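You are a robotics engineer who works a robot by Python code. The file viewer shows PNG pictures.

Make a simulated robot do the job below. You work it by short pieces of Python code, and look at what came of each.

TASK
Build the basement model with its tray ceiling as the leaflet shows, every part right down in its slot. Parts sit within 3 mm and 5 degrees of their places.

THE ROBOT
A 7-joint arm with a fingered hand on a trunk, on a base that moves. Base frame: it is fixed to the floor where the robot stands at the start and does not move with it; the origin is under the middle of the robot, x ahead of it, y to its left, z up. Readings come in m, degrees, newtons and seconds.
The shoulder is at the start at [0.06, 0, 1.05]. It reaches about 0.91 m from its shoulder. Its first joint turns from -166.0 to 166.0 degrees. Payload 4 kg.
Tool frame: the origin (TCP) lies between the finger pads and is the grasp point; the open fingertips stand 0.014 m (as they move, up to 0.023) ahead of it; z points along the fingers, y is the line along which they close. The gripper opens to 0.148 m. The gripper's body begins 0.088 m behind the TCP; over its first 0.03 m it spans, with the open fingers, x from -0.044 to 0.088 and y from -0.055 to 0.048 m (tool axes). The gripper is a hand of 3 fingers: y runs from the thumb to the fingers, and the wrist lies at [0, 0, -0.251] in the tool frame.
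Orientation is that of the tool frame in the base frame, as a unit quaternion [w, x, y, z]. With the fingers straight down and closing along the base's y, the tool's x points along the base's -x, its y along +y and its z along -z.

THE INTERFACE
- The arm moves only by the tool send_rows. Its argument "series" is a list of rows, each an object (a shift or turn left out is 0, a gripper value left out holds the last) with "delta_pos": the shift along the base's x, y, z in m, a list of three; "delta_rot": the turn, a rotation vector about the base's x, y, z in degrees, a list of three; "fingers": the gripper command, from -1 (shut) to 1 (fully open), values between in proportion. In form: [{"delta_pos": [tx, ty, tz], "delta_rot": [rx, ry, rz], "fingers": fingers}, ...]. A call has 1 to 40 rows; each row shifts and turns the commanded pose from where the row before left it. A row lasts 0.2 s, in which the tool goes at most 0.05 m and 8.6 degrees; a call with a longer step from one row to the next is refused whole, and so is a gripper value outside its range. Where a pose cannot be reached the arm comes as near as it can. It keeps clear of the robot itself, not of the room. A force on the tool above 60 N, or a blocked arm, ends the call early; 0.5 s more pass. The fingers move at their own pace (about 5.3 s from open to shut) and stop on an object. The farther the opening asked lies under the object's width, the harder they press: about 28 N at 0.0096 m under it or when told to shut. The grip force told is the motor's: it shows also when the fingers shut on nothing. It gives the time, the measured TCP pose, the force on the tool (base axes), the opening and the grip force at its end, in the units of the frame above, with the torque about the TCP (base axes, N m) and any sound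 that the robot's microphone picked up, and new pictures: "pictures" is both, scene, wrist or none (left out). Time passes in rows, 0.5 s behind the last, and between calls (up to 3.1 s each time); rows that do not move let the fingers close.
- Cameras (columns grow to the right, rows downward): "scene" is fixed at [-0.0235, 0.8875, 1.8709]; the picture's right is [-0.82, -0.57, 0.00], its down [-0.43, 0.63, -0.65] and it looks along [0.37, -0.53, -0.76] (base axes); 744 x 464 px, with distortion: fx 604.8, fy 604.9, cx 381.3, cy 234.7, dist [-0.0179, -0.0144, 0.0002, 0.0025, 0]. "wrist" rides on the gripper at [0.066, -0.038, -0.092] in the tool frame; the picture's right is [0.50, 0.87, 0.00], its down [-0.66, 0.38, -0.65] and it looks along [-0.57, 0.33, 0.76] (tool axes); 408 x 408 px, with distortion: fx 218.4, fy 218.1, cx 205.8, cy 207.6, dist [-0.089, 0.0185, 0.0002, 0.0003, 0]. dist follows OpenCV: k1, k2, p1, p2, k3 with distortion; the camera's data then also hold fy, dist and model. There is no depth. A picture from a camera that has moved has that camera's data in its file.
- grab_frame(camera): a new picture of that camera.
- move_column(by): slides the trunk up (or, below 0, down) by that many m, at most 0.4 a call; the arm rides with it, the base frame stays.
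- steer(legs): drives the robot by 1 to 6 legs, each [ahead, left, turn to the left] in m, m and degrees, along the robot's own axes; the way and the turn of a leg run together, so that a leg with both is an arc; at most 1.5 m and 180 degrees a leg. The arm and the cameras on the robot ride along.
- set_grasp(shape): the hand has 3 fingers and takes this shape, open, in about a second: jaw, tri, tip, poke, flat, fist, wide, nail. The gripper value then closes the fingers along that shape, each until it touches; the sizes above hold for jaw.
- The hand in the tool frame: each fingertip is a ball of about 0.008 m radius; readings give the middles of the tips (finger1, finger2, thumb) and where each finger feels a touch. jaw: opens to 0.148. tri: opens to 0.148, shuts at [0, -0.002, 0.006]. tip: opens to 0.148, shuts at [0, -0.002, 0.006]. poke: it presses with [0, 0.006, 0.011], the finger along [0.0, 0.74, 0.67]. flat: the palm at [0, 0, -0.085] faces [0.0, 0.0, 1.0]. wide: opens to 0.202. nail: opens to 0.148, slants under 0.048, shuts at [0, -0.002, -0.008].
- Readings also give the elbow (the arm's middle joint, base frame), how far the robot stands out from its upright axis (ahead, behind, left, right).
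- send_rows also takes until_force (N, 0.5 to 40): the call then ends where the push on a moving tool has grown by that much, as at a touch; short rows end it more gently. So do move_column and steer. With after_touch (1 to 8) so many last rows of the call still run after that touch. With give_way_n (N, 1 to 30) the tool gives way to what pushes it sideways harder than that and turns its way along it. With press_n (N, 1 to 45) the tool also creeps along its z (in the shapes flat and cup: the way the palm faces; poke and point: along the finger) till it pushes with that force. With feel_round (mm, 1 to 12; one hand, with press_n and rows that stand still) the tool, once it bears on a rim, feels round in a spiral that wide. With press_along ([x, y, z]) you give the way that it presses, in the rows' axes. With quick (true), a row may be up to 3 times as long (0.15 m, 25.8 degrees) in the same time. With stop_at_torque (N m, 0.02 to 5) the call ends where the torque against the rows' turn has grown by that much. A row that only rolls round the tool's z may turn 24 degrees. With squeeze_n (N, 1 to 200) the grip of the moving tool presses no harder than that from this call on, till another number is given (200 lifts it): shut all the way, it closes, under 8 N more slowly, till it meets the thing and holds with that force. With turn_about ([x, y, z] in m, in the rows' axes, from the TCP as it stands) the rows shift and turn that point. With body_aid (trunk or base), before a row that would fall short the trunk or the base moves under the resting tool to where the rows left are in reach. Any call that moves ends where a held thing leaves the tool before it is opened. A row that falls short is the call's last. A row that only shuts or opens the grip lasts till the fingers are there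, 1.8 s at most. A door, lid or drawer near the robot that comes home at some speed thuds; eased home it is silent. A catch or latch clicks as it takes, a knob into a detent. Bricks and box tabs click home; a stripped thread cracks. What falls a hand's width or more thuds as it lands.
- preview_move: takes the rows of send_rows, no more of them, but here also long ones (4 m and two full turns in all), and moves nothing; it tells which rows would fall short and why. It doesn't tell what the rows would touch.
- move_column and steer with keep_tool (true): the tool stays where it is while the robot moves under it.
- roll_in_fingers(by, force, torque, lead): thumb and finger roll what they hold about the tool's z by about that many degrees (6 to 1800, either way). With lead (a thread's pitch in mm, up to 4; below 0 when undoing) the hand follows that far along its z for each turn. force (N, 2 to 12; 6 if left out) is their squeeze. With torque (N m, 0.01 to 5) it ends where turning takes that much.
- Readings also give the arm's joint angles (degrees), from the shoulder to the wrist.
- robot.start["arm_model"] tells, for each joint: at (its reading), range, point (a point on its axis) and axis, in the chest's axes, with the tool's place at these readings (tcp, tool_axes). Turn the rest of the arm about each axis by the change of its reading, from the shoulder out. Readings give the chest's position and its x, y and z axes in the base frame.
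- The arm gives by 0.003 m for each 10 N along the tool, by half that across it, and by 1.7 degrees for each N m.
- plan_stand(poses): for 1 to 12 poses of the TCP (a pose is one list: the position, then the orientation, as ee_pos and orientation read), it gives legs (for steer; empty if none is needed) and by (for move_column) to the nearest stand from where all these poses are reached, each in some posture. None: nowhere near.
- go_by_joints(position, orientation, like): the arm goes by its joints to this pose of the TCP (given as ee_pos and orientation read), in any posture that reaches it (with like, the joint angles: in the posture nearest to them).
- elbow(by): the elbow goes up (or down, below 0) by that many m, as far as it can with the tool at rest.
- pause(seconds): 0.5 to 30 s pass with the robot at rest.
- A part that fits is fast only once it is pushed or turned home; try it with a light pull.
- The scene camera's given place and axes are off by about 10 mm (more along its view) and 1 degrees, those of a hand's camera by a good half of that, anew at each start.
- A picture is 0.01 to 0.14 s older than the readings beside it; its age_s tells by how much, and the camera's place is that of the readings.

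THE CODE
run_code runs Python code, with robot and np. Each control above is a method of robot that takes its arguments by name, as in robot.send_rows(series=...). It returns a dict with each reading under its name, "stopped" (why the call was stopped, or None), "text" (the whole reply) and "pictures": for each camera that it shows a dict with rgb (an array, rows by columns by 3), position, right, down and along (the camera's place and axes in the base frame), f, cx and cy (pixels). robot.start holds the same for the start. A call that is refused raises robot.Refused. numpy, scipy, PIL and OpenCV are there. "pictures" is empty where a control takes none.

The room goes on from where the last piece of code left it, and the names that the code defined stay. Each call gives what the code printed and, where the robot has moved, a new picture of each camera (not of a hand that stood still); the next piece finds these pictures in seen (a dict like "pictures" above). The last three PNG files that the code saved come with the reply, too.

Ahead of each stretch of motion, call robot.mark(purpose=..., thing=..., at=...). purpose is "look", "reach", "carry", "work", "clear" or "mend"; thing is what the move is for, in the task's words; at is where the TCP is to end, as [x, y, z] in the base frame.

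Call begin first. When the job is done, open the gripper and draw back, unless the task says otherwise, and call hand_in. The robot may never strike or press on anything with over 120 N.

Request:
begin()

```text
The code runs in /workdir/runs/start0.
time: 0.0
ee_pos: [0.2776, -0.2026, 1.0656]
orientation: [0.0, 0.0, 1.0, 0.0]
ft_force: [-0.4, -0.1, -0.5]
ft_torque: [0.01, -0.02, -0.01]
width: 0.1479
grip_force: 0.1
shape: jaw
fingertips: [[0.0714, 0.0401, 0.0059], [-0.0708, 0.0411, 0.0066], [0.0006, -0.0819, 0.0064]]
joint angles: [-12.3, -15.2, -46.3, 118.8, -11.5, 72.2, -119.4]
elbow: [0.004, -0.0365, 1.3806]
trunk travel left (down, up): [-0.485, 0.105]
robot x, y, heading: [-0.0025, 0.0034, 0.0]
stands out: [0.36, 0.285, 0.334, 0.293]
chest position: [-0.0002, 0.0004, 1.049]
chest axes: [[1.0, 0.0, 0.0], [0.0, 1.0, 0.0], [0.0, 0.0, 1.0]]
at 0 s; pictures: scene, wrist
```

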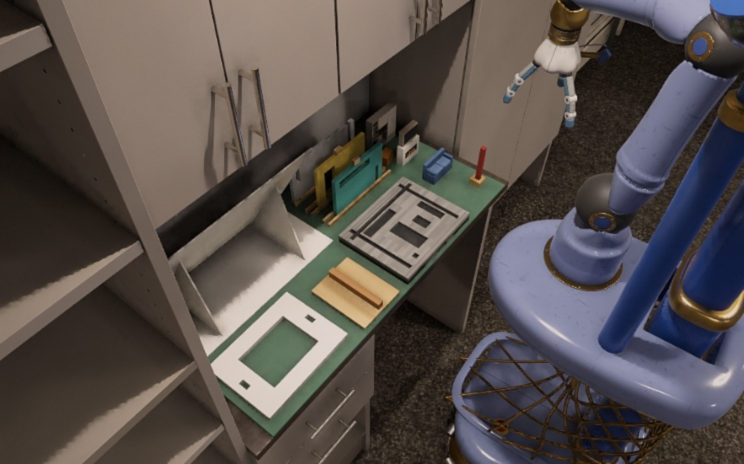

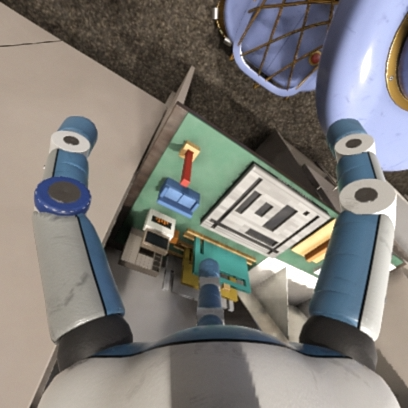

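```python
from PIL import Image
import cv2
s=robot.start
print(s.keys())
print(s['text'])
for k,p in s['pictures'].items():
    print(k,{a:b for a,b in p.items() if a!='rgb'})
print(s['arm_model'])
sc=s['pictures']['scene']['rgb']; wr=s['pictures']['wrist']['rgb']
def crop(img,box,sc,name):
    im=Image.fromarray(img).crop(box); im=im.resize((int(im.width*sc),int(im.height*sc)),Image.BICUBIC); im.save(name)
crop(sc,(270,80,520,300),5,'a.png')
crop(sc,(160,160,420,440),4,'b.png')
crop(wr,(100,120,360,340),5,'c.png')
```

```text
dict_keys(['stopped', 'text', 'time', 'ee_pos', 'orientation', 'ft_force', 'ft_torque', 'width', 'grip_force', 'shape', 'fingertips', 'joint angles', 'elbow', 'trunk travel left (down, up)', 'robot x, y, heading', 'stands out', 'chest position', 'chest axes', 'pictures', 'arm_model'])
time: 0.0
ee_pos: [0.2776, -0.2026, 1.0656]
orientation: [0.0, 0.0, 1.0, 0.0]
ft_force: [-0.4, -0.1, -0.5]
ft_torque: [0.01, -0.02, -0.01]
width: 0.1479
grip_force: 0.1
shape: jaw
fingertips: [[0.0714, 0.0401, 0.0059], [-0.0708, 0.0411, 0.0066], [0.0006, -0.0819, 0.0064]]
joint angles: [-12.3, -15.2, -46.3, 118.8, -11.5, 72.2, -119.4]
elbow: [0.004, -0.0365, 1.3806]
trunk travel left (down, up): [-0.485, 0.105]
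robot x, y, heading: [-0.0025, 0.0034, 0.0]
stands out: [0.36, 0.285, 0.334, 0.293]
chest position: [-0.0002, 0.0004, 1.049]
chest axes: [[1.0, 0.0, 0.0], [0.0, 1.0, 0.0], [0.0, 0.0, 1.0]]
scene {'position': array([-0.0235,  0.8875,  1.8709]), 'right': array([-0.8235, -0.5673,  0.    ]), 'down': array([-0.4318,  0.6269, -0.6485]), 'along': array([ 0.3679, -0.5341, -0.7612]), 'f': 604.8, 'cx': 381.3, 'cy': 234.7, 'fy': 604.9, 'dist': array([-0.0179, -0.0144,  0.0002,  0.0025,  0.    ]), 'model': 'radial', 'age_s': 0.083}
wrist {'position': array([ 0.2129, -0.2395,  1.1592]), 'right': array([-0.5014,  0.8652, -0.002 ]), 'down': array([0.6535, 0.3803, 0.6545]), 'along': array([ 0.567 ,  0.3268, -0.7561]), 'f': 218.4, 'cx': 205.8, 'cy': 207.6, 'fy': 218.1, 'dist': array([-0.089 ,  0.0185,  0.0002,  0.0003,  0.    ]), 'model': 'radial', 'age_s': 0.076}
{'at': [-12.3, -15.18, -46.26, 118.76, -11.45, 72.21, -119.4], 'range': [[-164.0, 164.0], [-84.0, 118.0], [-147.0, 147.0], [2.0, 147.0], [-164.0, 164.0], [-115.0, 115.0], [-172.0, 172.0]], 'point': [[0.06, 0.0, -0.1617], [0.06, 0.0, 0.0002], [0.0342, -0.0057, 0.0977], [0.0033, -0.0394, 0.3317], [0.0951, -0.0994, 0.3341], [0.2776, -0.2022, 0.2669], [0.2776, -0.2022, 0.1969]], 'axis': [[0.0, 0.0, -1.0], [-0.213, 0.9771, 0.0], [-0.2558, -0.0558, 0.9651], [0.5341, 0.824, 0.1892], [0.8295, -0.4674, -0.3056], [0.491, 0.8712, 0.0001], [0.0, 0.0001, -1.0]], 'slides': [False, False, False, False, False, False, False], 'tcp': [0.2776, -0.2022, 0.0162], 'tool_axes': [[-1.0, 0.0001, 0.0], [0.0001, 1.0, 0.0001], [0.0, 0.0001, -1.0]]}
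at 0 s; pictures: a.png, b.png, c.png
```

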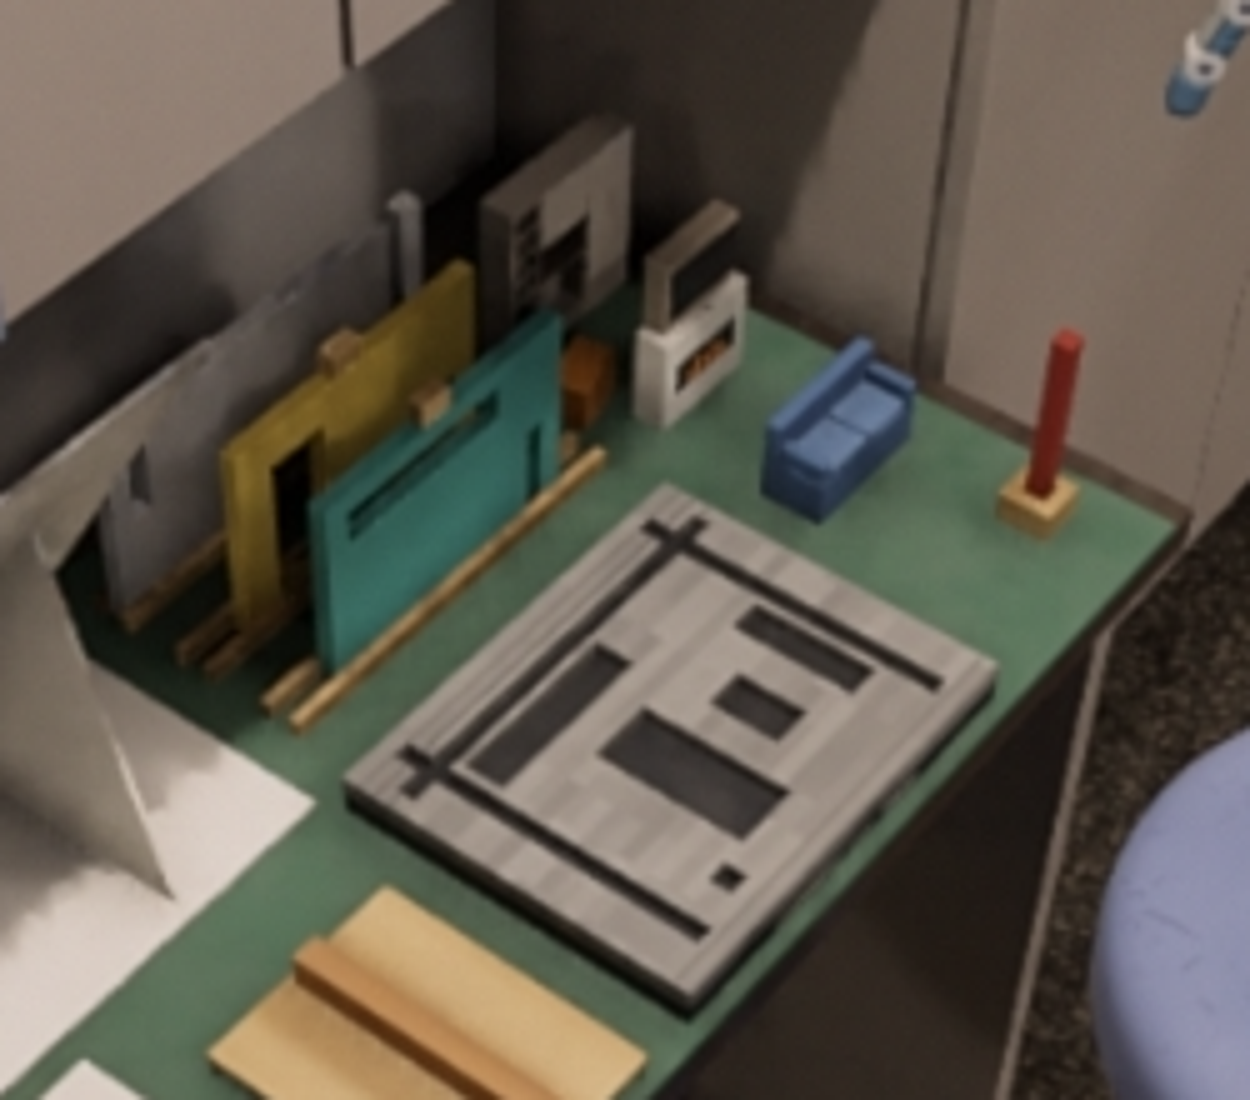

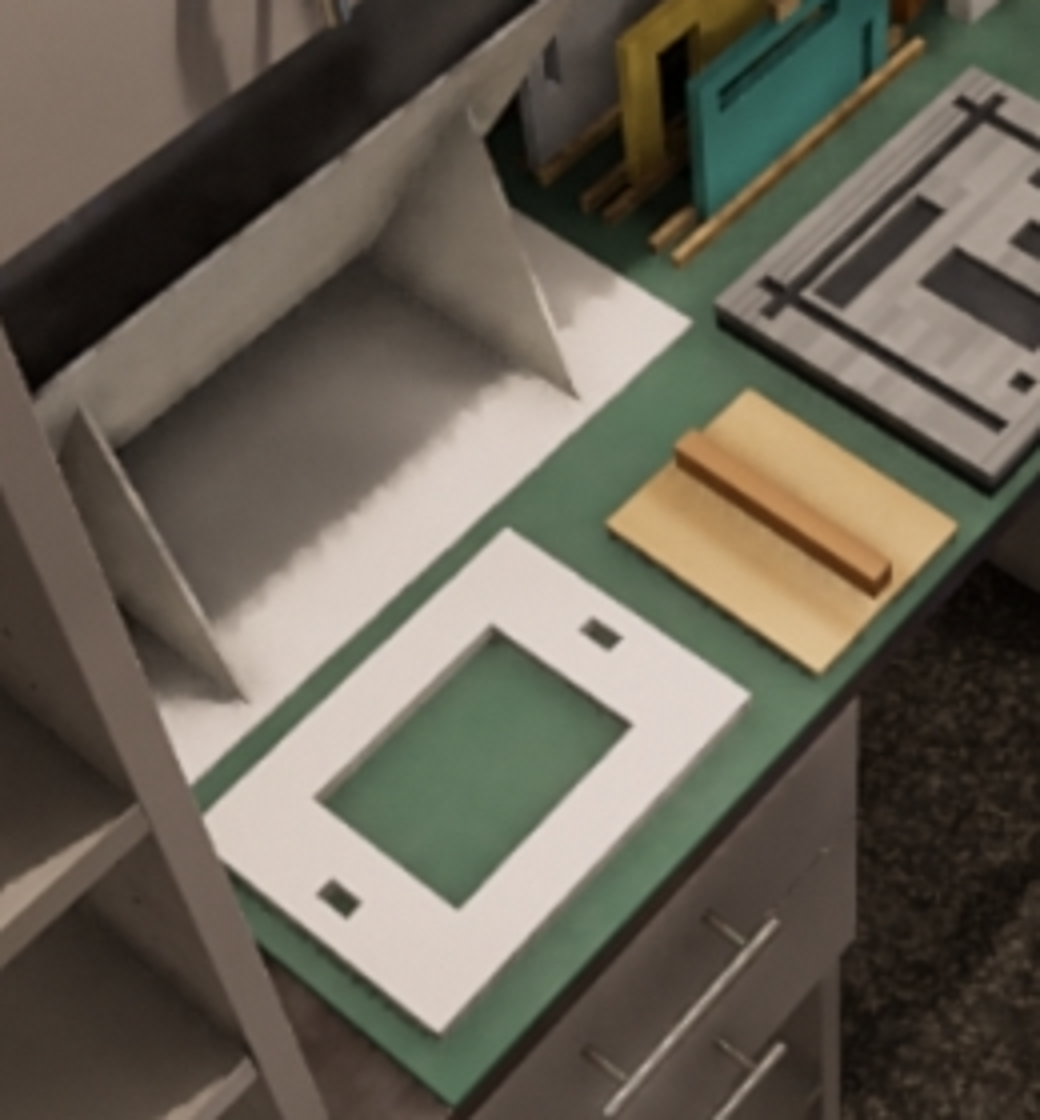

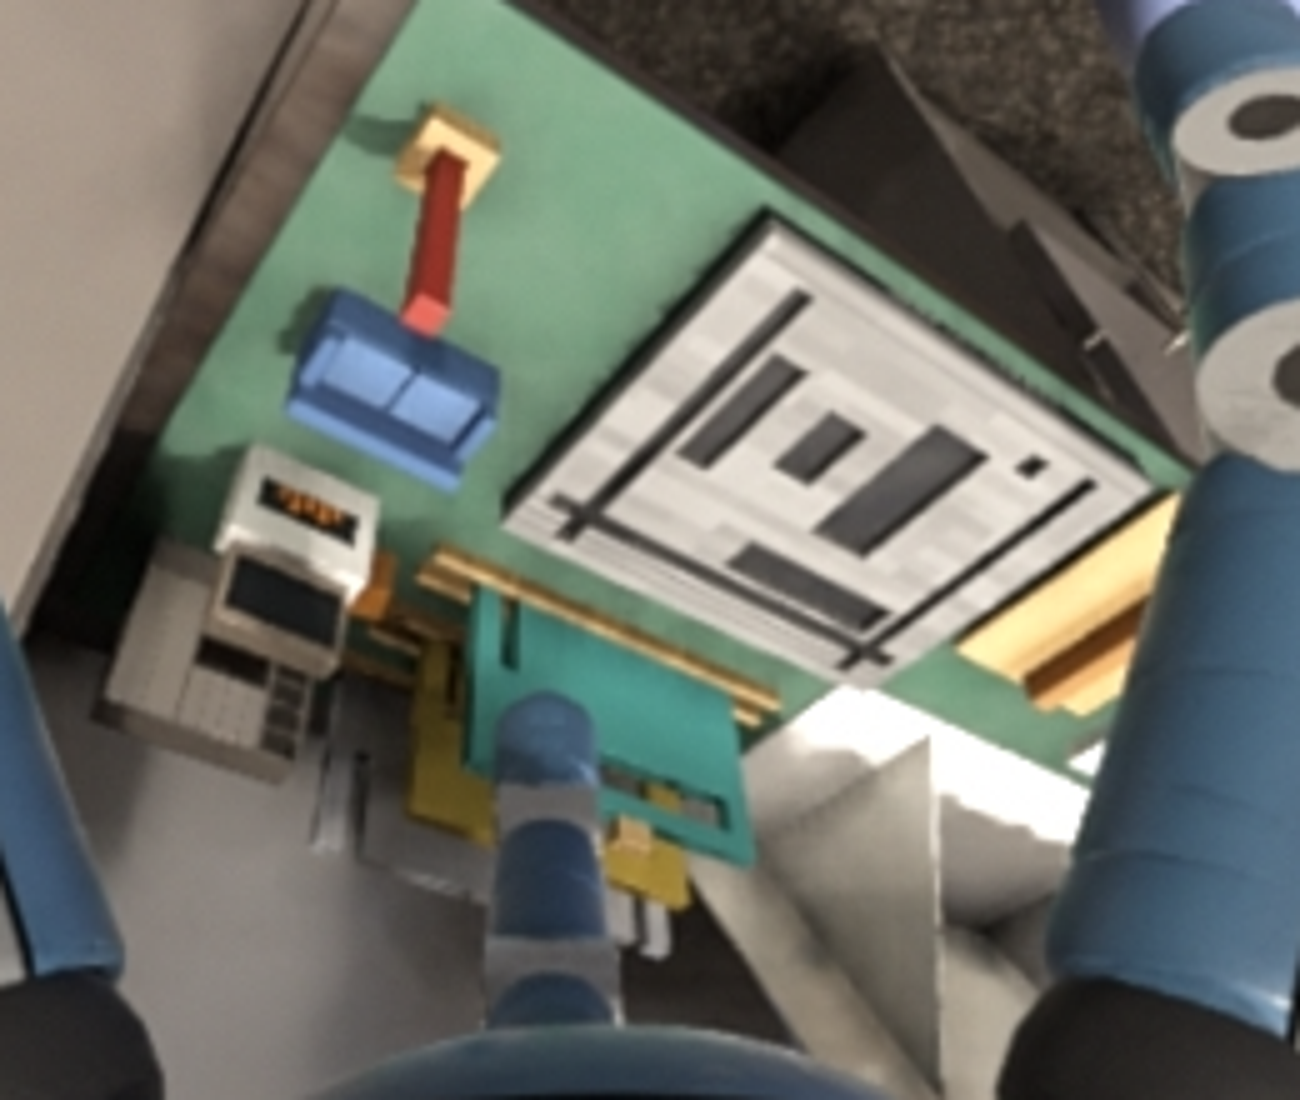

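```python
def Kof(p): return np.array([[p['f'],0,p['cx']],[0,p.get('fy',p['f']),p['cy']],[0,0,1]])
def Rof(p): return np.array([p['right'],p['down'],p['along']]).T
def ray(p,uv):
    n=cv2.undistortPointsIter(np.array([[uv]],float),Kof(p),np.array(p['dist']),None,None,(3,50,1e-9))[0,0]
    d=Rof(p)@np.array([n[0],n[1],1]); return np.array(p['position']),d/np.linalg.norm(d)
def proj(p,X):
    X=np.atleast_2d(np.array(X,float)); Xc=(X-p['position'])@Rof(p)
    return cv2.projectPoints(Xc,np.zeros(3),np.zeros(3),Kof(p),np.array(p['dist']))[0][:,0]
def onz(p,uv,z):
    o,d=ray(p,uv); return o+d*(z-o[2])/d[2]
def tri(obs):
    A=np.zeros((3,3));b=np.zeros(3);rs=[]
    for p,uv in obs:
        o,d=ray(p,uv);M=np.eye(3)-np.outer(d,d);A+=M;b+=M@o;rs.append((o,M))
    X=np.linalg.solve(A,b); return X,[float(np.linalg.norm(M@(X-o))) for o,M in rs]
S0=s['pictures']['scene'];W0=s['pictures']['wrist']
np.set_printoptions(precision=4,suppress=True)
def ca(u,v): return (270+(u+.5)/5-.5,80+(v+.5)/5-.5)
def cb(u,v): return (160+(u+.5)/4-.5,160+(v+.5)/4-.5)
def cc(u,v): return (100+(u+.5)/5-.5,120+(v+.5)/5-.5)
pairs={'plate FR':((997,665),(775,222)),'plate BR':((668,484),(503,522)),'plate BL':((346,780),(860,692)),'plate FL':((690,1000),(1155,490)),
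'posthole':((728,878),(1032,466)),'crossR':((676,537),(578,517)),'crossL':((428,772),(863,653)),'posttop':((1068,340),(425,317)),'tealtab':((430,395),(632,838)),'tri foot':((174,897),(928,738)),'leafbase':((314,802),(845,686))}
for k,(a,c) in pairs.items():
    print(k,*tri([(S0,ca(*a)),(W0,cc(*c))]))
```

```text
plate FR [ 0.3571 -0.0509  0.7854] [0.008009656016320995, 0.008009656016320917]
plate BR [ 0.5573 -0.0623  0.7849] [0.008582464048180603, 0.008582464048180534]
plate BL [0.5755 0.1872 0.7831] [0.006969014144062737, 0.006969014144062944]
plate FL [0.3739 0.2016 0.7853] [0.004724526859583666, 0.004724526859583627]
posthole [0.3952 0.1352 0.7863] [0.006237576408764523, 0.006237576408764514]
crossR [ 0.5336 -0.0329  0.7858] [0.0075105481971652005, 0.007510548197165251]
crossL [0.5456 0.1622 0.7846] [0.00710795782364889, 0.00710795782364879]
posttop [ 0.4008 -0.1731  0.8829] [0.00636509646670969, 0.006365096466709724]
tealtab [0.6235 0.0487 0.893 ] [0.00978609343181653, 0.009786093431816505]
tri foot [0.6071 0.2785 0.7668] [0.0070963482192187306, 0.007096348219218682]
leafbase [0.5908 0.1947 0.7652] [0.005970012523436015, 0.005970012523436059]
at 0 s; pictures: none, as the robot has not moved
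```

```python
def ortho(p,z,xr,yr,res,name=None,grid=0.05):
    # up = +x, left = +y
    xs=np.arange(xr[1],xr[0],-res);ys=np.arange(yr[1],yr[0],-res)
    Y,X=np.meshgrid(ys,xs);P=np.stack([X.ravel(),Y.ravel(),np.full(X.size,z)],1)
    Xc=(P-p['position'])@Rof(p)
    x=Xc[:,0]/Xc[:,2];y=Xc[:,1]/Xc[:,2];r2=x*x+y*y;k1,k2,p1,p2,k3=p['dist']
    g=1+k1*r2+k2*r2*r2
    u=p['f']*(x*g+2*p1*x*y+p2*(r2+2*x*x))+p['cx'];v=p['fy']*(y*g+p1*(r2+2*y*y)+2*p2*x*y)+p['cy']
    u[Xc[:,2]<=0.01]=-10
    im=cv2.remap(p['rgb'],u.reshape(X.shape).astype('f4'),v.reshape(X.shape).astype('f4'),cv2.INTER_CUBIC)
    if grid:
        for gx in np.arange(np.ceil(xr[0]/grid)*grid,xr[1],grid):
            r=int(round((xr[1]-gx)/res));cv2.line(im,(0,r),(12,r),(255,255,0),1);cv2.putText(im,'%.2f'%gx,(14,r+4),0,0.4,(255,255,0))
            for gy in np.arange(np.ceil(yr[0]/grid)*grid,yr[1],grid):
                c=int(round((yr[1]-gy)/res));cv2.drawMarker(im,(c,r),(255,0,255),cv2.MARKER_CROSS,5)
        for gy in np.arange(np.ceil(yr[0]/grid)*grid,yr[1],grid):
            c=int(round((yr[1]-gy)/res));cv2.putText(im,'%.2f'%gy,(c-14,12),0,0.4,(255,255,0))
    if name: Image.fromarray(im).save(name)
    return im
ortho(S0,0.765,(0.25,0.95),(-0.35,0.8),0.001,'a.png')
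crop(sc,(130,130,350,360),5,'b.png')
crop(wr,(220,230,400,380),6,'c.png')
for n,uv in {'front right':(507,182),'front left':(258,458),'mat':(274,436),'back right':(370,133)}.items(): print(n,onz(S0,uv,0.765))
```

```text
front right [ 0.3445 -0.2213  0.765 ]
front left [0.3925 0.683  0.765 ]
mat [0.3957 0.6347 0.765 ]
back right [ 0.7499 -0.1791  0.765 ]
at 0 s; pictures: a.png, b.png, c.png
```

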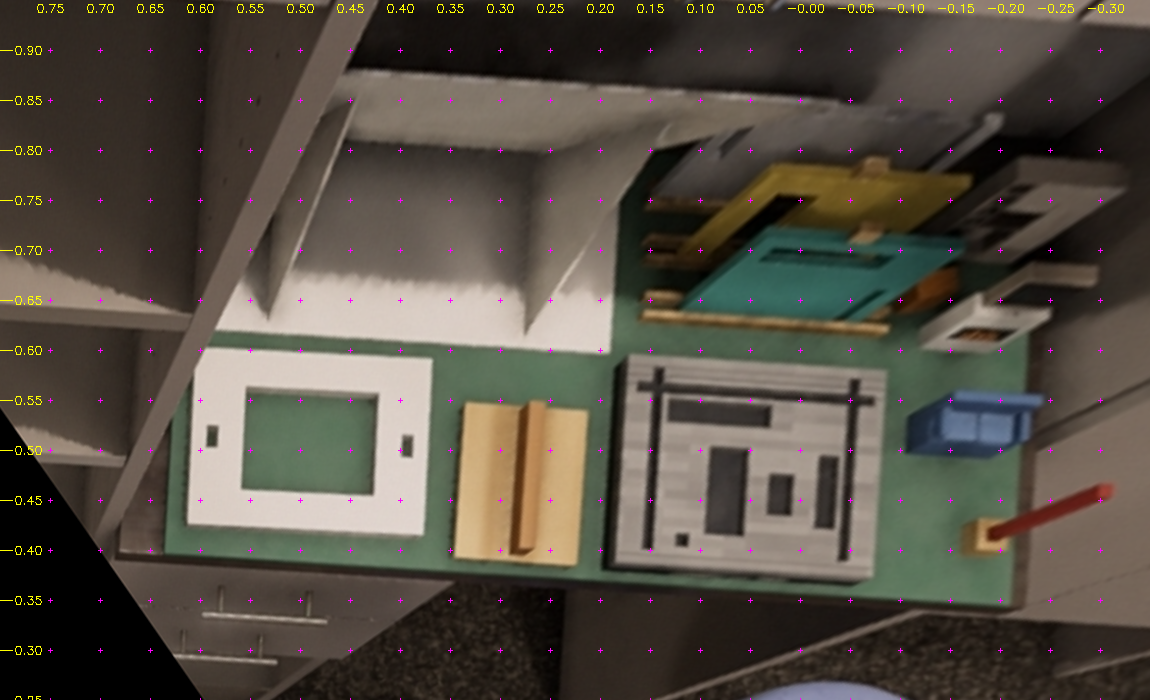

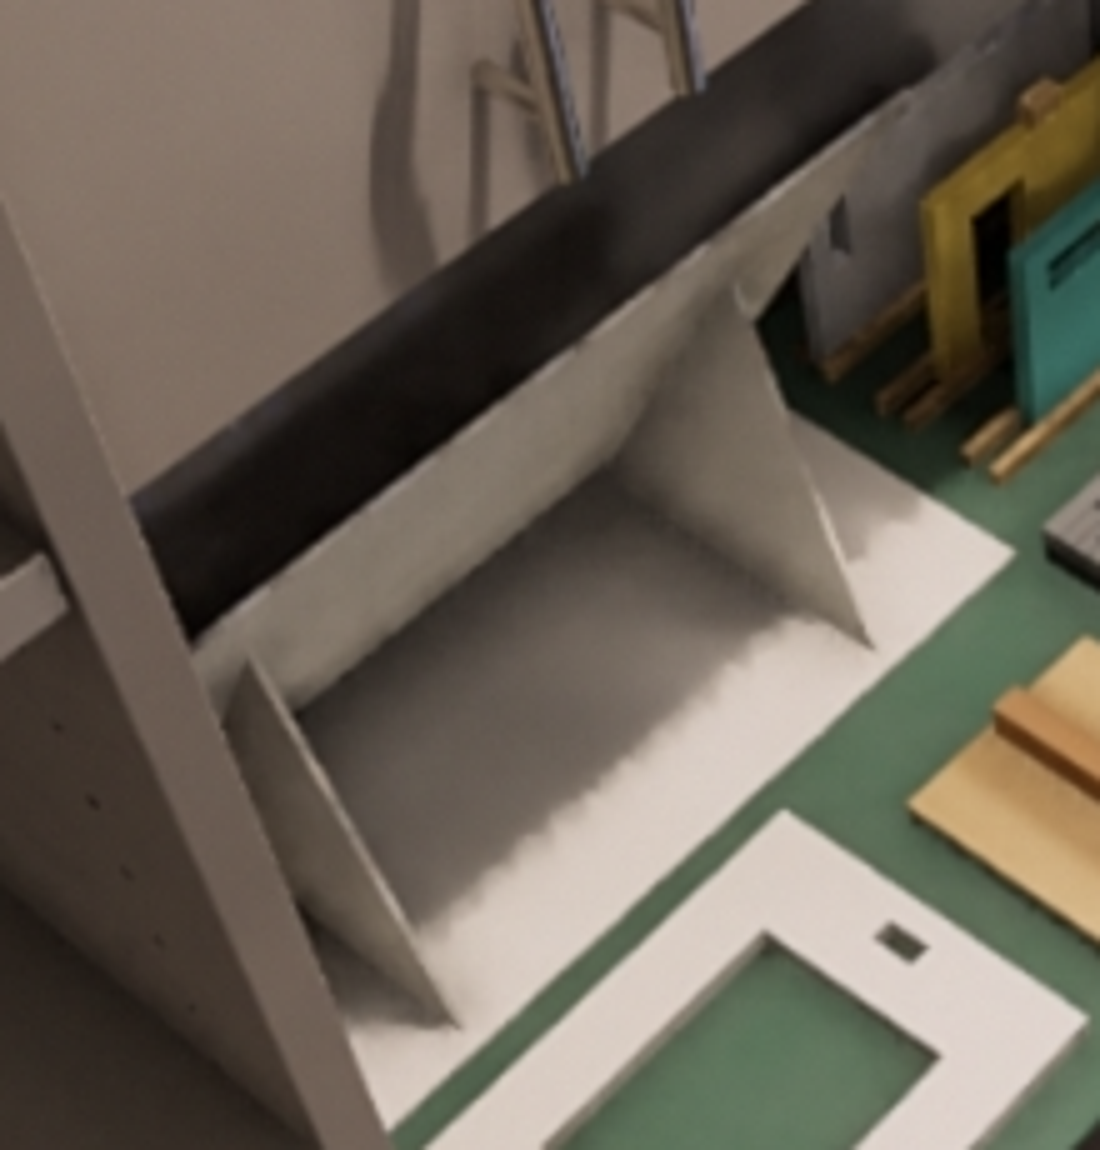

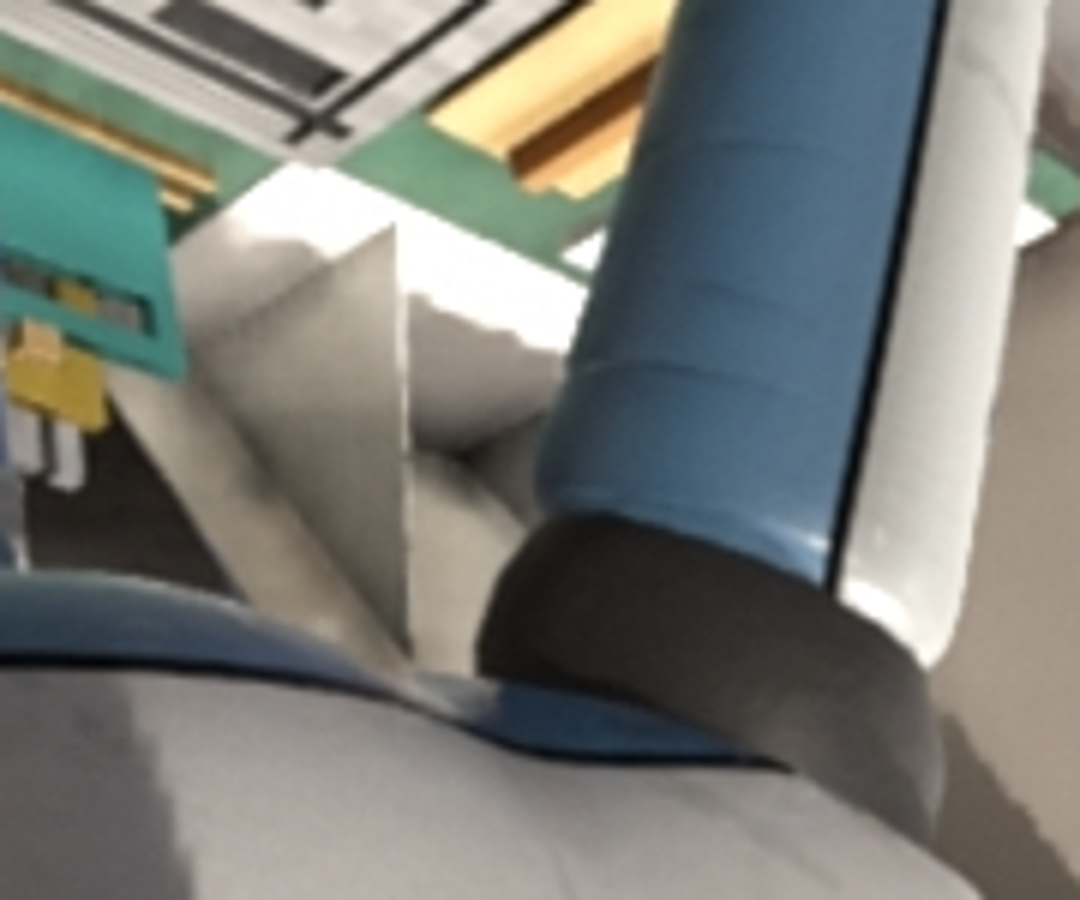

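```python
def gam(img,g=0.55): return (255*(img/255.)**g).astype('u1')
crop(gam(sc),(320,0,600,220),4.5,'a.png')
crop(gam(sc),(0,0,372,464),2.6,'b.png')
crop(gam(wr,0.7),(0,0,408,408),3,'c.png')
def ony(p,uv,y):
    o,d=ray(p,uv); return o+d*(y-o[1])/d[1]
def onx(p,uv,x):
    o,d=ray(p,uv); return o+d*(x-o[0])/d[0]
print(onz(S0,(457,156),0.765),ony(S0,(472,0),-0.23),ony(S0,(369,75),-0.25),ony(S0,(313,147),0.19))
```

```text
[ 0.5011 -0.2344  0.765 ] [ 0.5105 -0.23    1.2122] [ 0.8013 -0.25    0.8962] [0.6278 0.19   1.0414]
at 0 s; pictures: a.png, b.png, c.png
```

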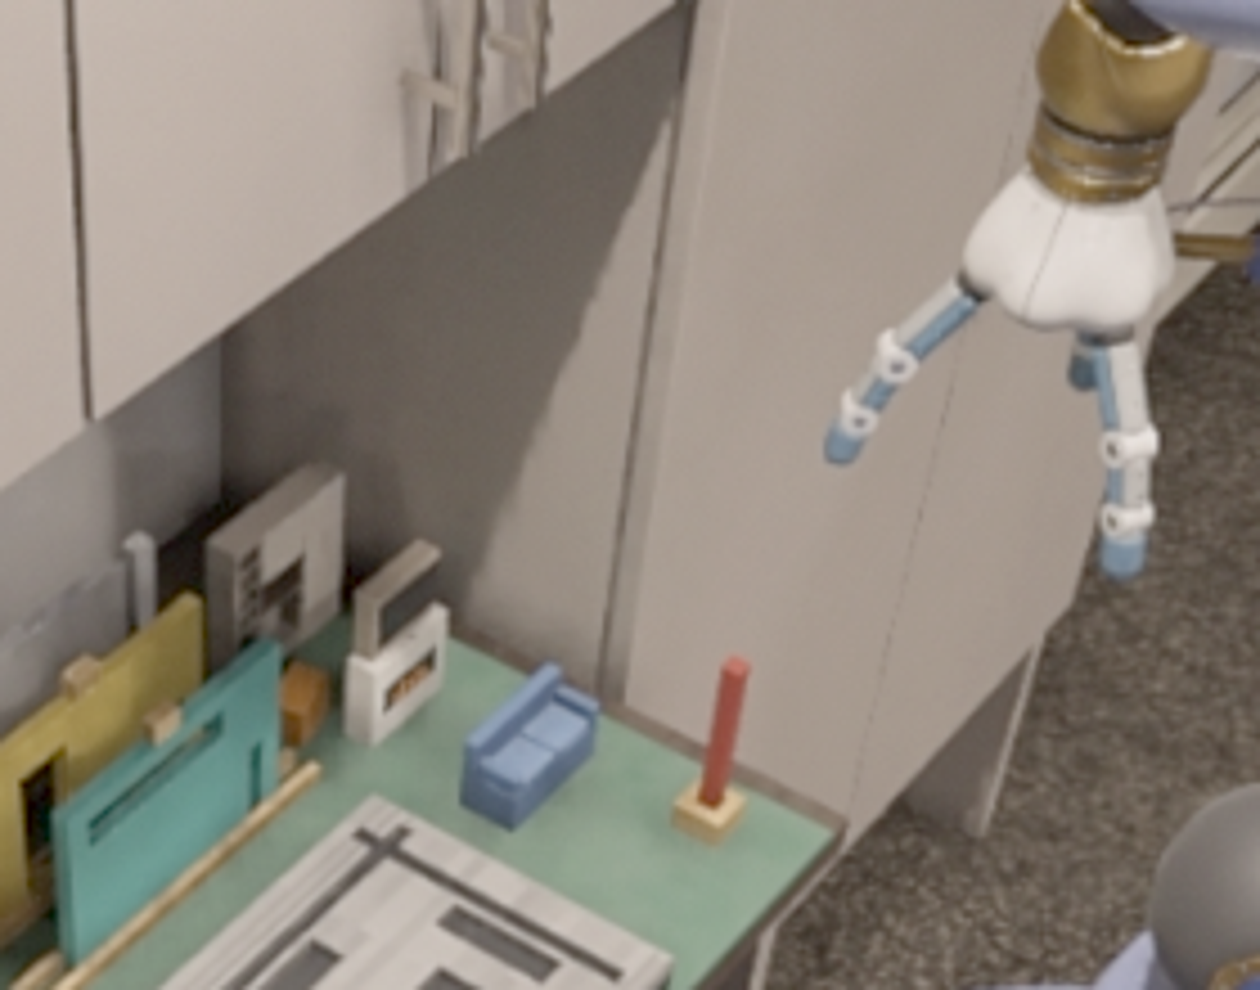

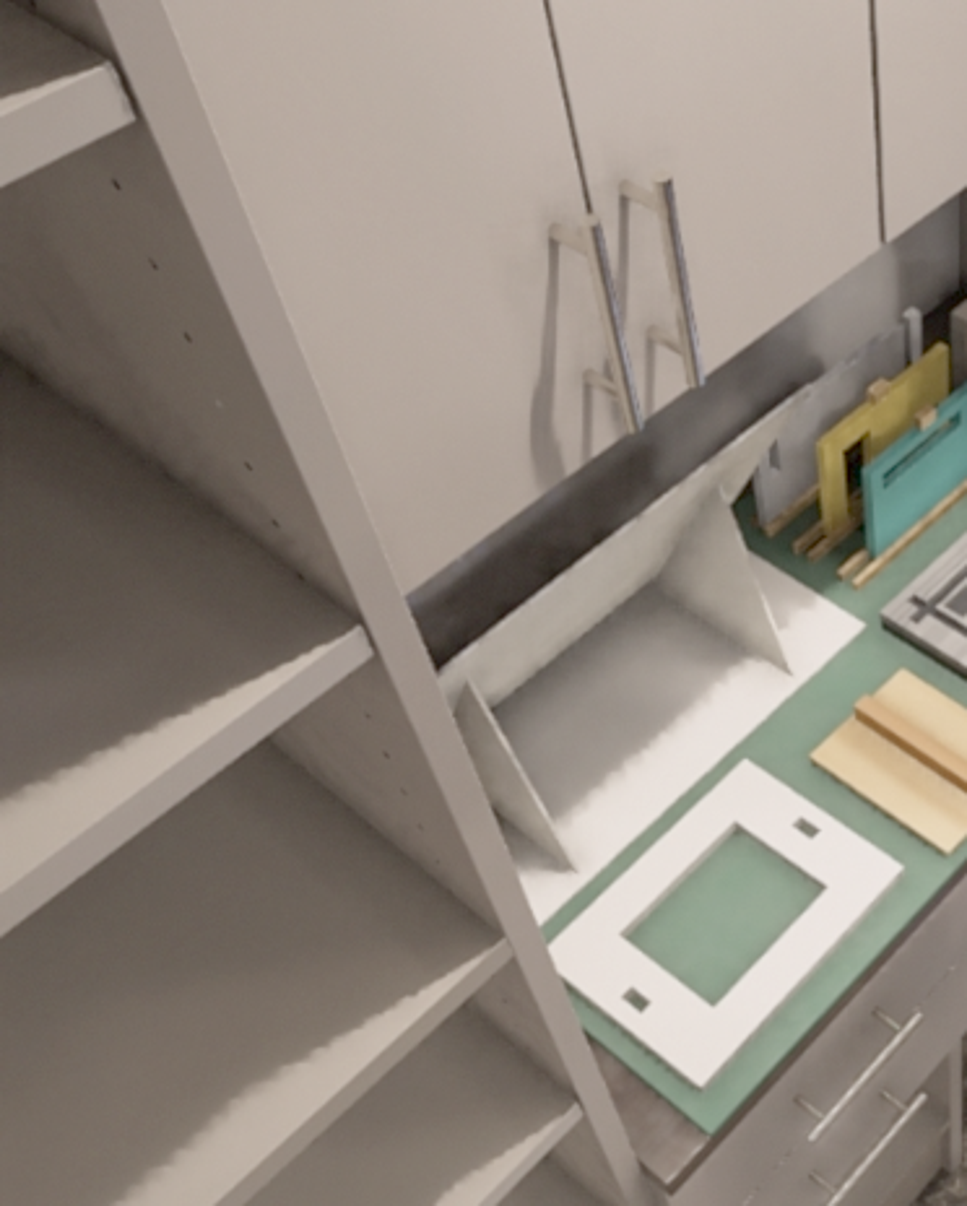

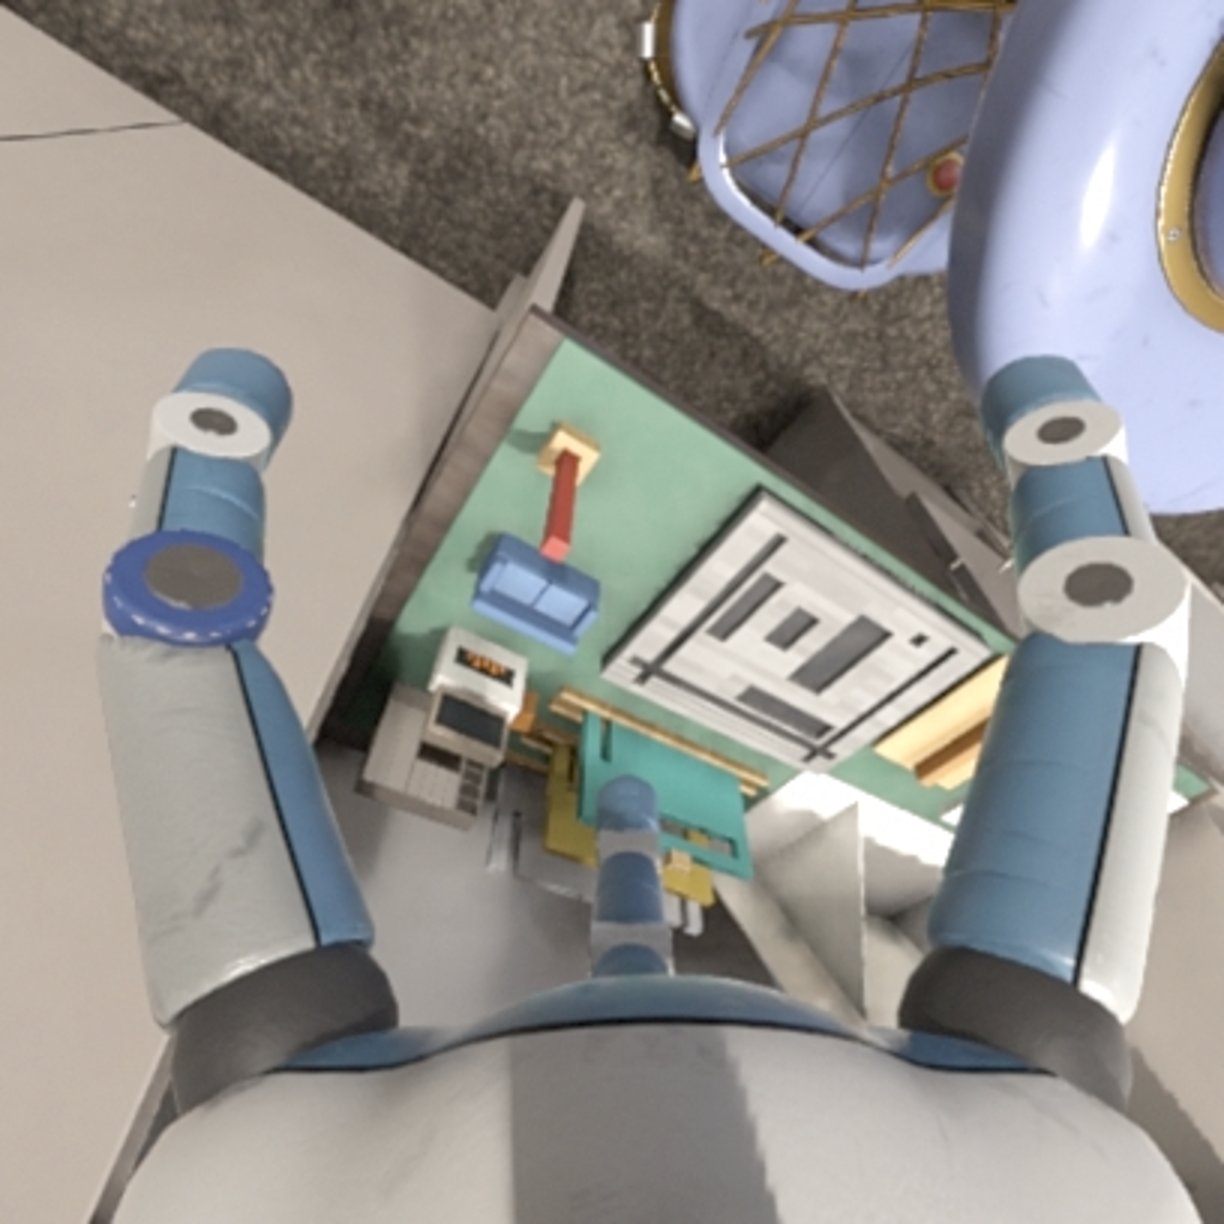

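```python
import time
from scipy.spatial.transform import Rotation as Rot, Slerp
from scipy.optimize import least_squares
AM=s['arm_model']
def fk(q,chest=(0,0,1.049),head=0):
    R=np.eye(3);t=np.zeros(3);pts=[];axs=[]
    for i in range(7):
        p=np.array(AM['point'][i]);a=np.array(AM['axis'][i]);a=a/np.linalg.norm(a)
        pts.append(R@p+t);axs.append(R@a)
        Ri=Rot.from_rotvec(a*np.radians(q[i]-AM['at'][i])).as_matrix()
        t=t+R@(p-Ri@p);R=R@Ri
    H=Rot.from_euler('z',head,degrees=True).as_matrix();c=np.array(chest)
    return H@(R@np.array(AM['tcp'])+t)+c,H@R@np.array(AM['tool_axes']).T,np.array(pts)@H.T+c,np.array(axs)@H.T
p,R,pts,axs=fk([0]*7);print(p,R,pts,axs,sep='\n')
for q4 in (2,10,15,20,25,30,40,50,60):
    pts=fk([0,0,0,q4,0,0,0])[2];print(q4,np.linalg.norm(pts[5]-pts[1]))
crop(gam(sc,0.7),(430,0,744,464),2.6,'a.png')
# cabinet lower edge
for uv in [(156,229),(339,93),(470,1)]:
    o,d=ray(S0,uv); print(uv,[onz(S0,uv,z) for z in (1.19,1.21,1.23)])
print('platform',[onz(S0,(490,268),z) for z in (0.7,0.75,0.8)],[onz(W0,(322,120),z) for z in (0.7,0.75,0.8)])
print('armbase',ony(S0,(583,262),0.0))
print('base',[onz(S0,(452,395),z) for z in (0.2,0.3,0.4)],[onz(W0,(275,96),z) for z in (0.2,0.3,0.4)])
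print('bumper',[onz(W0,(226,43),z) for z in (0.05,0.1,0.2)],[onz(S0,(447,450),z) for z in (0.05,0.1,0.2)])
print('leg',onz(W0,(193,66),0),onz(S0,(463,333),0))
```

```text
[ 0.06 -0.    1.96]
[[ 0.0002 -1.     -0.0001]
 [ 1.      0.0002 -0.    ]
 [ 0.     -0.0001  1.    ]]
[[ 0.06    0.      0.8873]
 [ 0.06    0.      1.0492]
 [ 0.06   -0.0001  1.1502]
 [ 0.0965 -0.0001  1.3858]
 [ 0.06   -0.      1.4893]
 [ 0.06   -0.      1.7093]
 [ 0.06   -0.      1.7793]]
[[ 0.      0.     -1.    ]
 [ 0.      1.      0.    ]
 [ 0.     -0.      1.    ]
 [ 0.0001  1.      0.    ]
 [-0.0001  0.      1.    ]
 [ 0.0002  1.      0.    ]
 [-0.0001 -0.      1.    ]]
2 0.6612486621515301
10 0.6639256055534615
15 0.6639569501777536
20 0.6627249089195658
25 0.6602318298027153
30 0.6564824641999445
40 0.6452458377390745
50 0.6291006564154431
60 0.6081699660451052
(156, 229) [array([0.5902, 0.5921, 1.19  ]), array([0.5722, 0.6008, 1.21  ]), array([0.5541, 0.6095, 1.23  ])]
(339, 93) [array([0.5657, 0.1705, 1.19  ]), array([0.5484, 0.1915, 1.21  ]), array([0.5311, 0.2126, 1.23  ])]
(470, 1) [array([ 0.5299, -0.2612,  1.19  ]), array([ 0.5137, -0.2275,  1.21  ]), array([ 0.4974, -0.1937,  1.23  ])]
platform [array([0.2649, 0.0037, 0.7   ]), array([0.2525, 0.0415, 0.75  ]), array([0.2402, 0.0792, 0.8   ])] [array([0.2203, 0.0485, 0.7   ]), array([0.2195, 0.0172, 0.75  ]), array([ 0.2187, -0.0142,  0.8   ])]
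armbase [ 0.0708 -0.      0.8614]
base [array([0.258 , 0.1103, 0.2   ]), array([0.2411, 0.1568, 0.3   ]), array([0.2243, 0.2033, 0.4   ])] [array([0.263 , 0.1161, 0.2   ]), array([0.2578, 0.079 , 0.3   ]), array([0.2526, 0.042 , 0.4   ])]
bumper [array([ 0.2122, -0.145 ,  0.05  ]), array([ 0.2123, -0.1492,  0.1   ]), array([ 0.2123, -0.1577,  0.2   ])] [array([0.205 , 0.2048, 0.05  ]), array([0.1987, 0.2236, 0.1   ]), array([0.1862, 0.2611, 0.2   ])]
leg [ 0.3647 -0.2225  0.    ] [ 0.3793 -0.211   0.    ]
at 0 s; pictures: a.png
```

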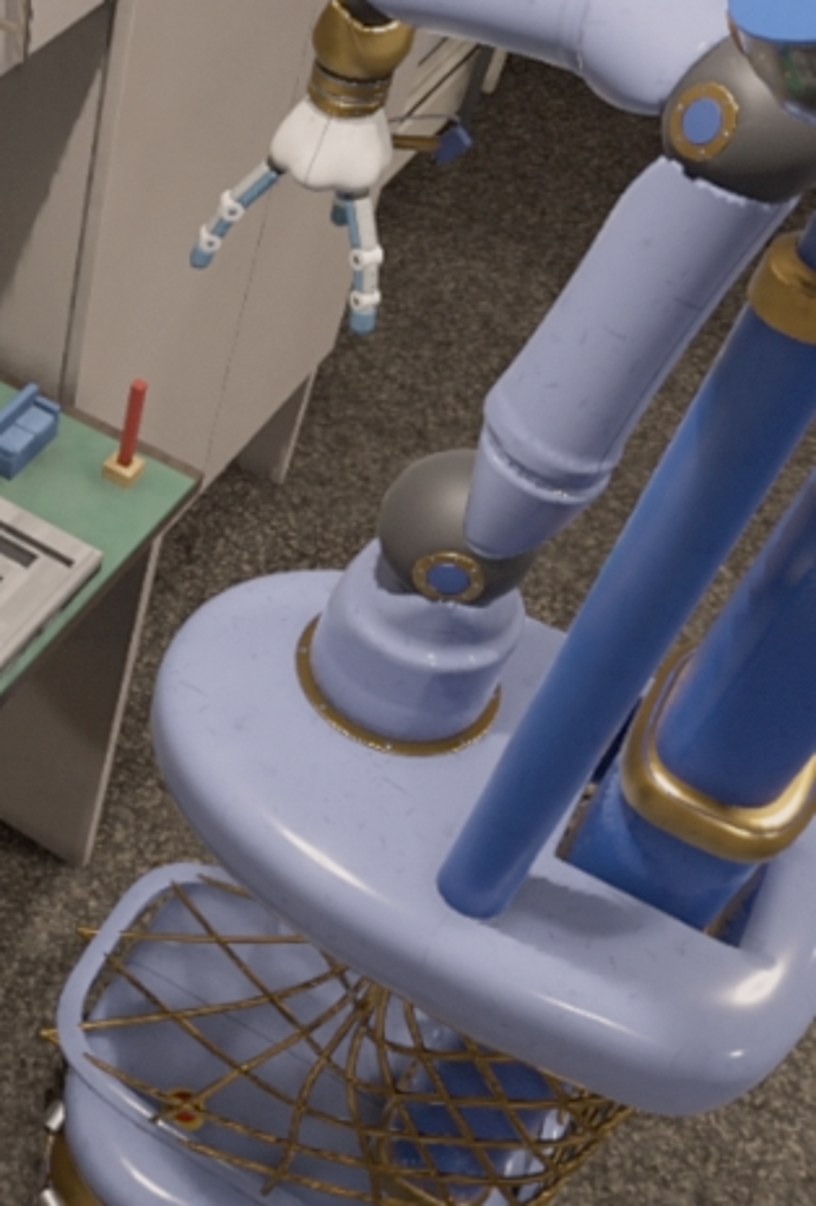

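```python
def G(p,g=0.55):
    q=dict(p);q['rgb']=gam(p['rgb'],g);return q
a=ortho(G(W0),0.15,(-0.05,0.55),(-0.35,0.55),0.001)
b=ortho(G(S0),0.15,(-0.05,0.55),(-0.35,0.55),0.001)
Image.fromarray(np.vstack([a,b])).save('a.png')
print('drawer corner floor',onz(W0,(276,130),0),onz(S0,(369,449),0), onx(S0,(374,335),0.395))
print('drawer handle',tri([(S0,(354,389)),(W0,cc(1090,345))]))
rows=[{'delta_pos':[0.05,0.05,0]}]
r=robot.preview_move(series=rows);print(r)
```

```text
drawer corner floor [0.4055 0.3112 0.    ] [0.4135 0.3219 0.    ] [0.395  0.3092 0.6838]
drawer handle (array([0.4143, 0.37  , 0.4933]), [0.0005993503932616993, 0.0005993503932615769])
{'stopped': None, 'text': 'every row is in reach\nfingertips at the last pose, as now bent (base frame): [[0.257, -0.111, 1.06], [0.399, -0.111, 1.06], [0.328, -0.234, 1.06]]', 'every row is in reach': '', 'fingertips at the last pose, as now bent (base frame)': [[0.257, -0.111, 1.06], [0.399, -0.111, 1.06], [0.328, -0.234, 1.06]], 'pictures': {}}
at 0 s; pictures: scene, wrist, a.png
```

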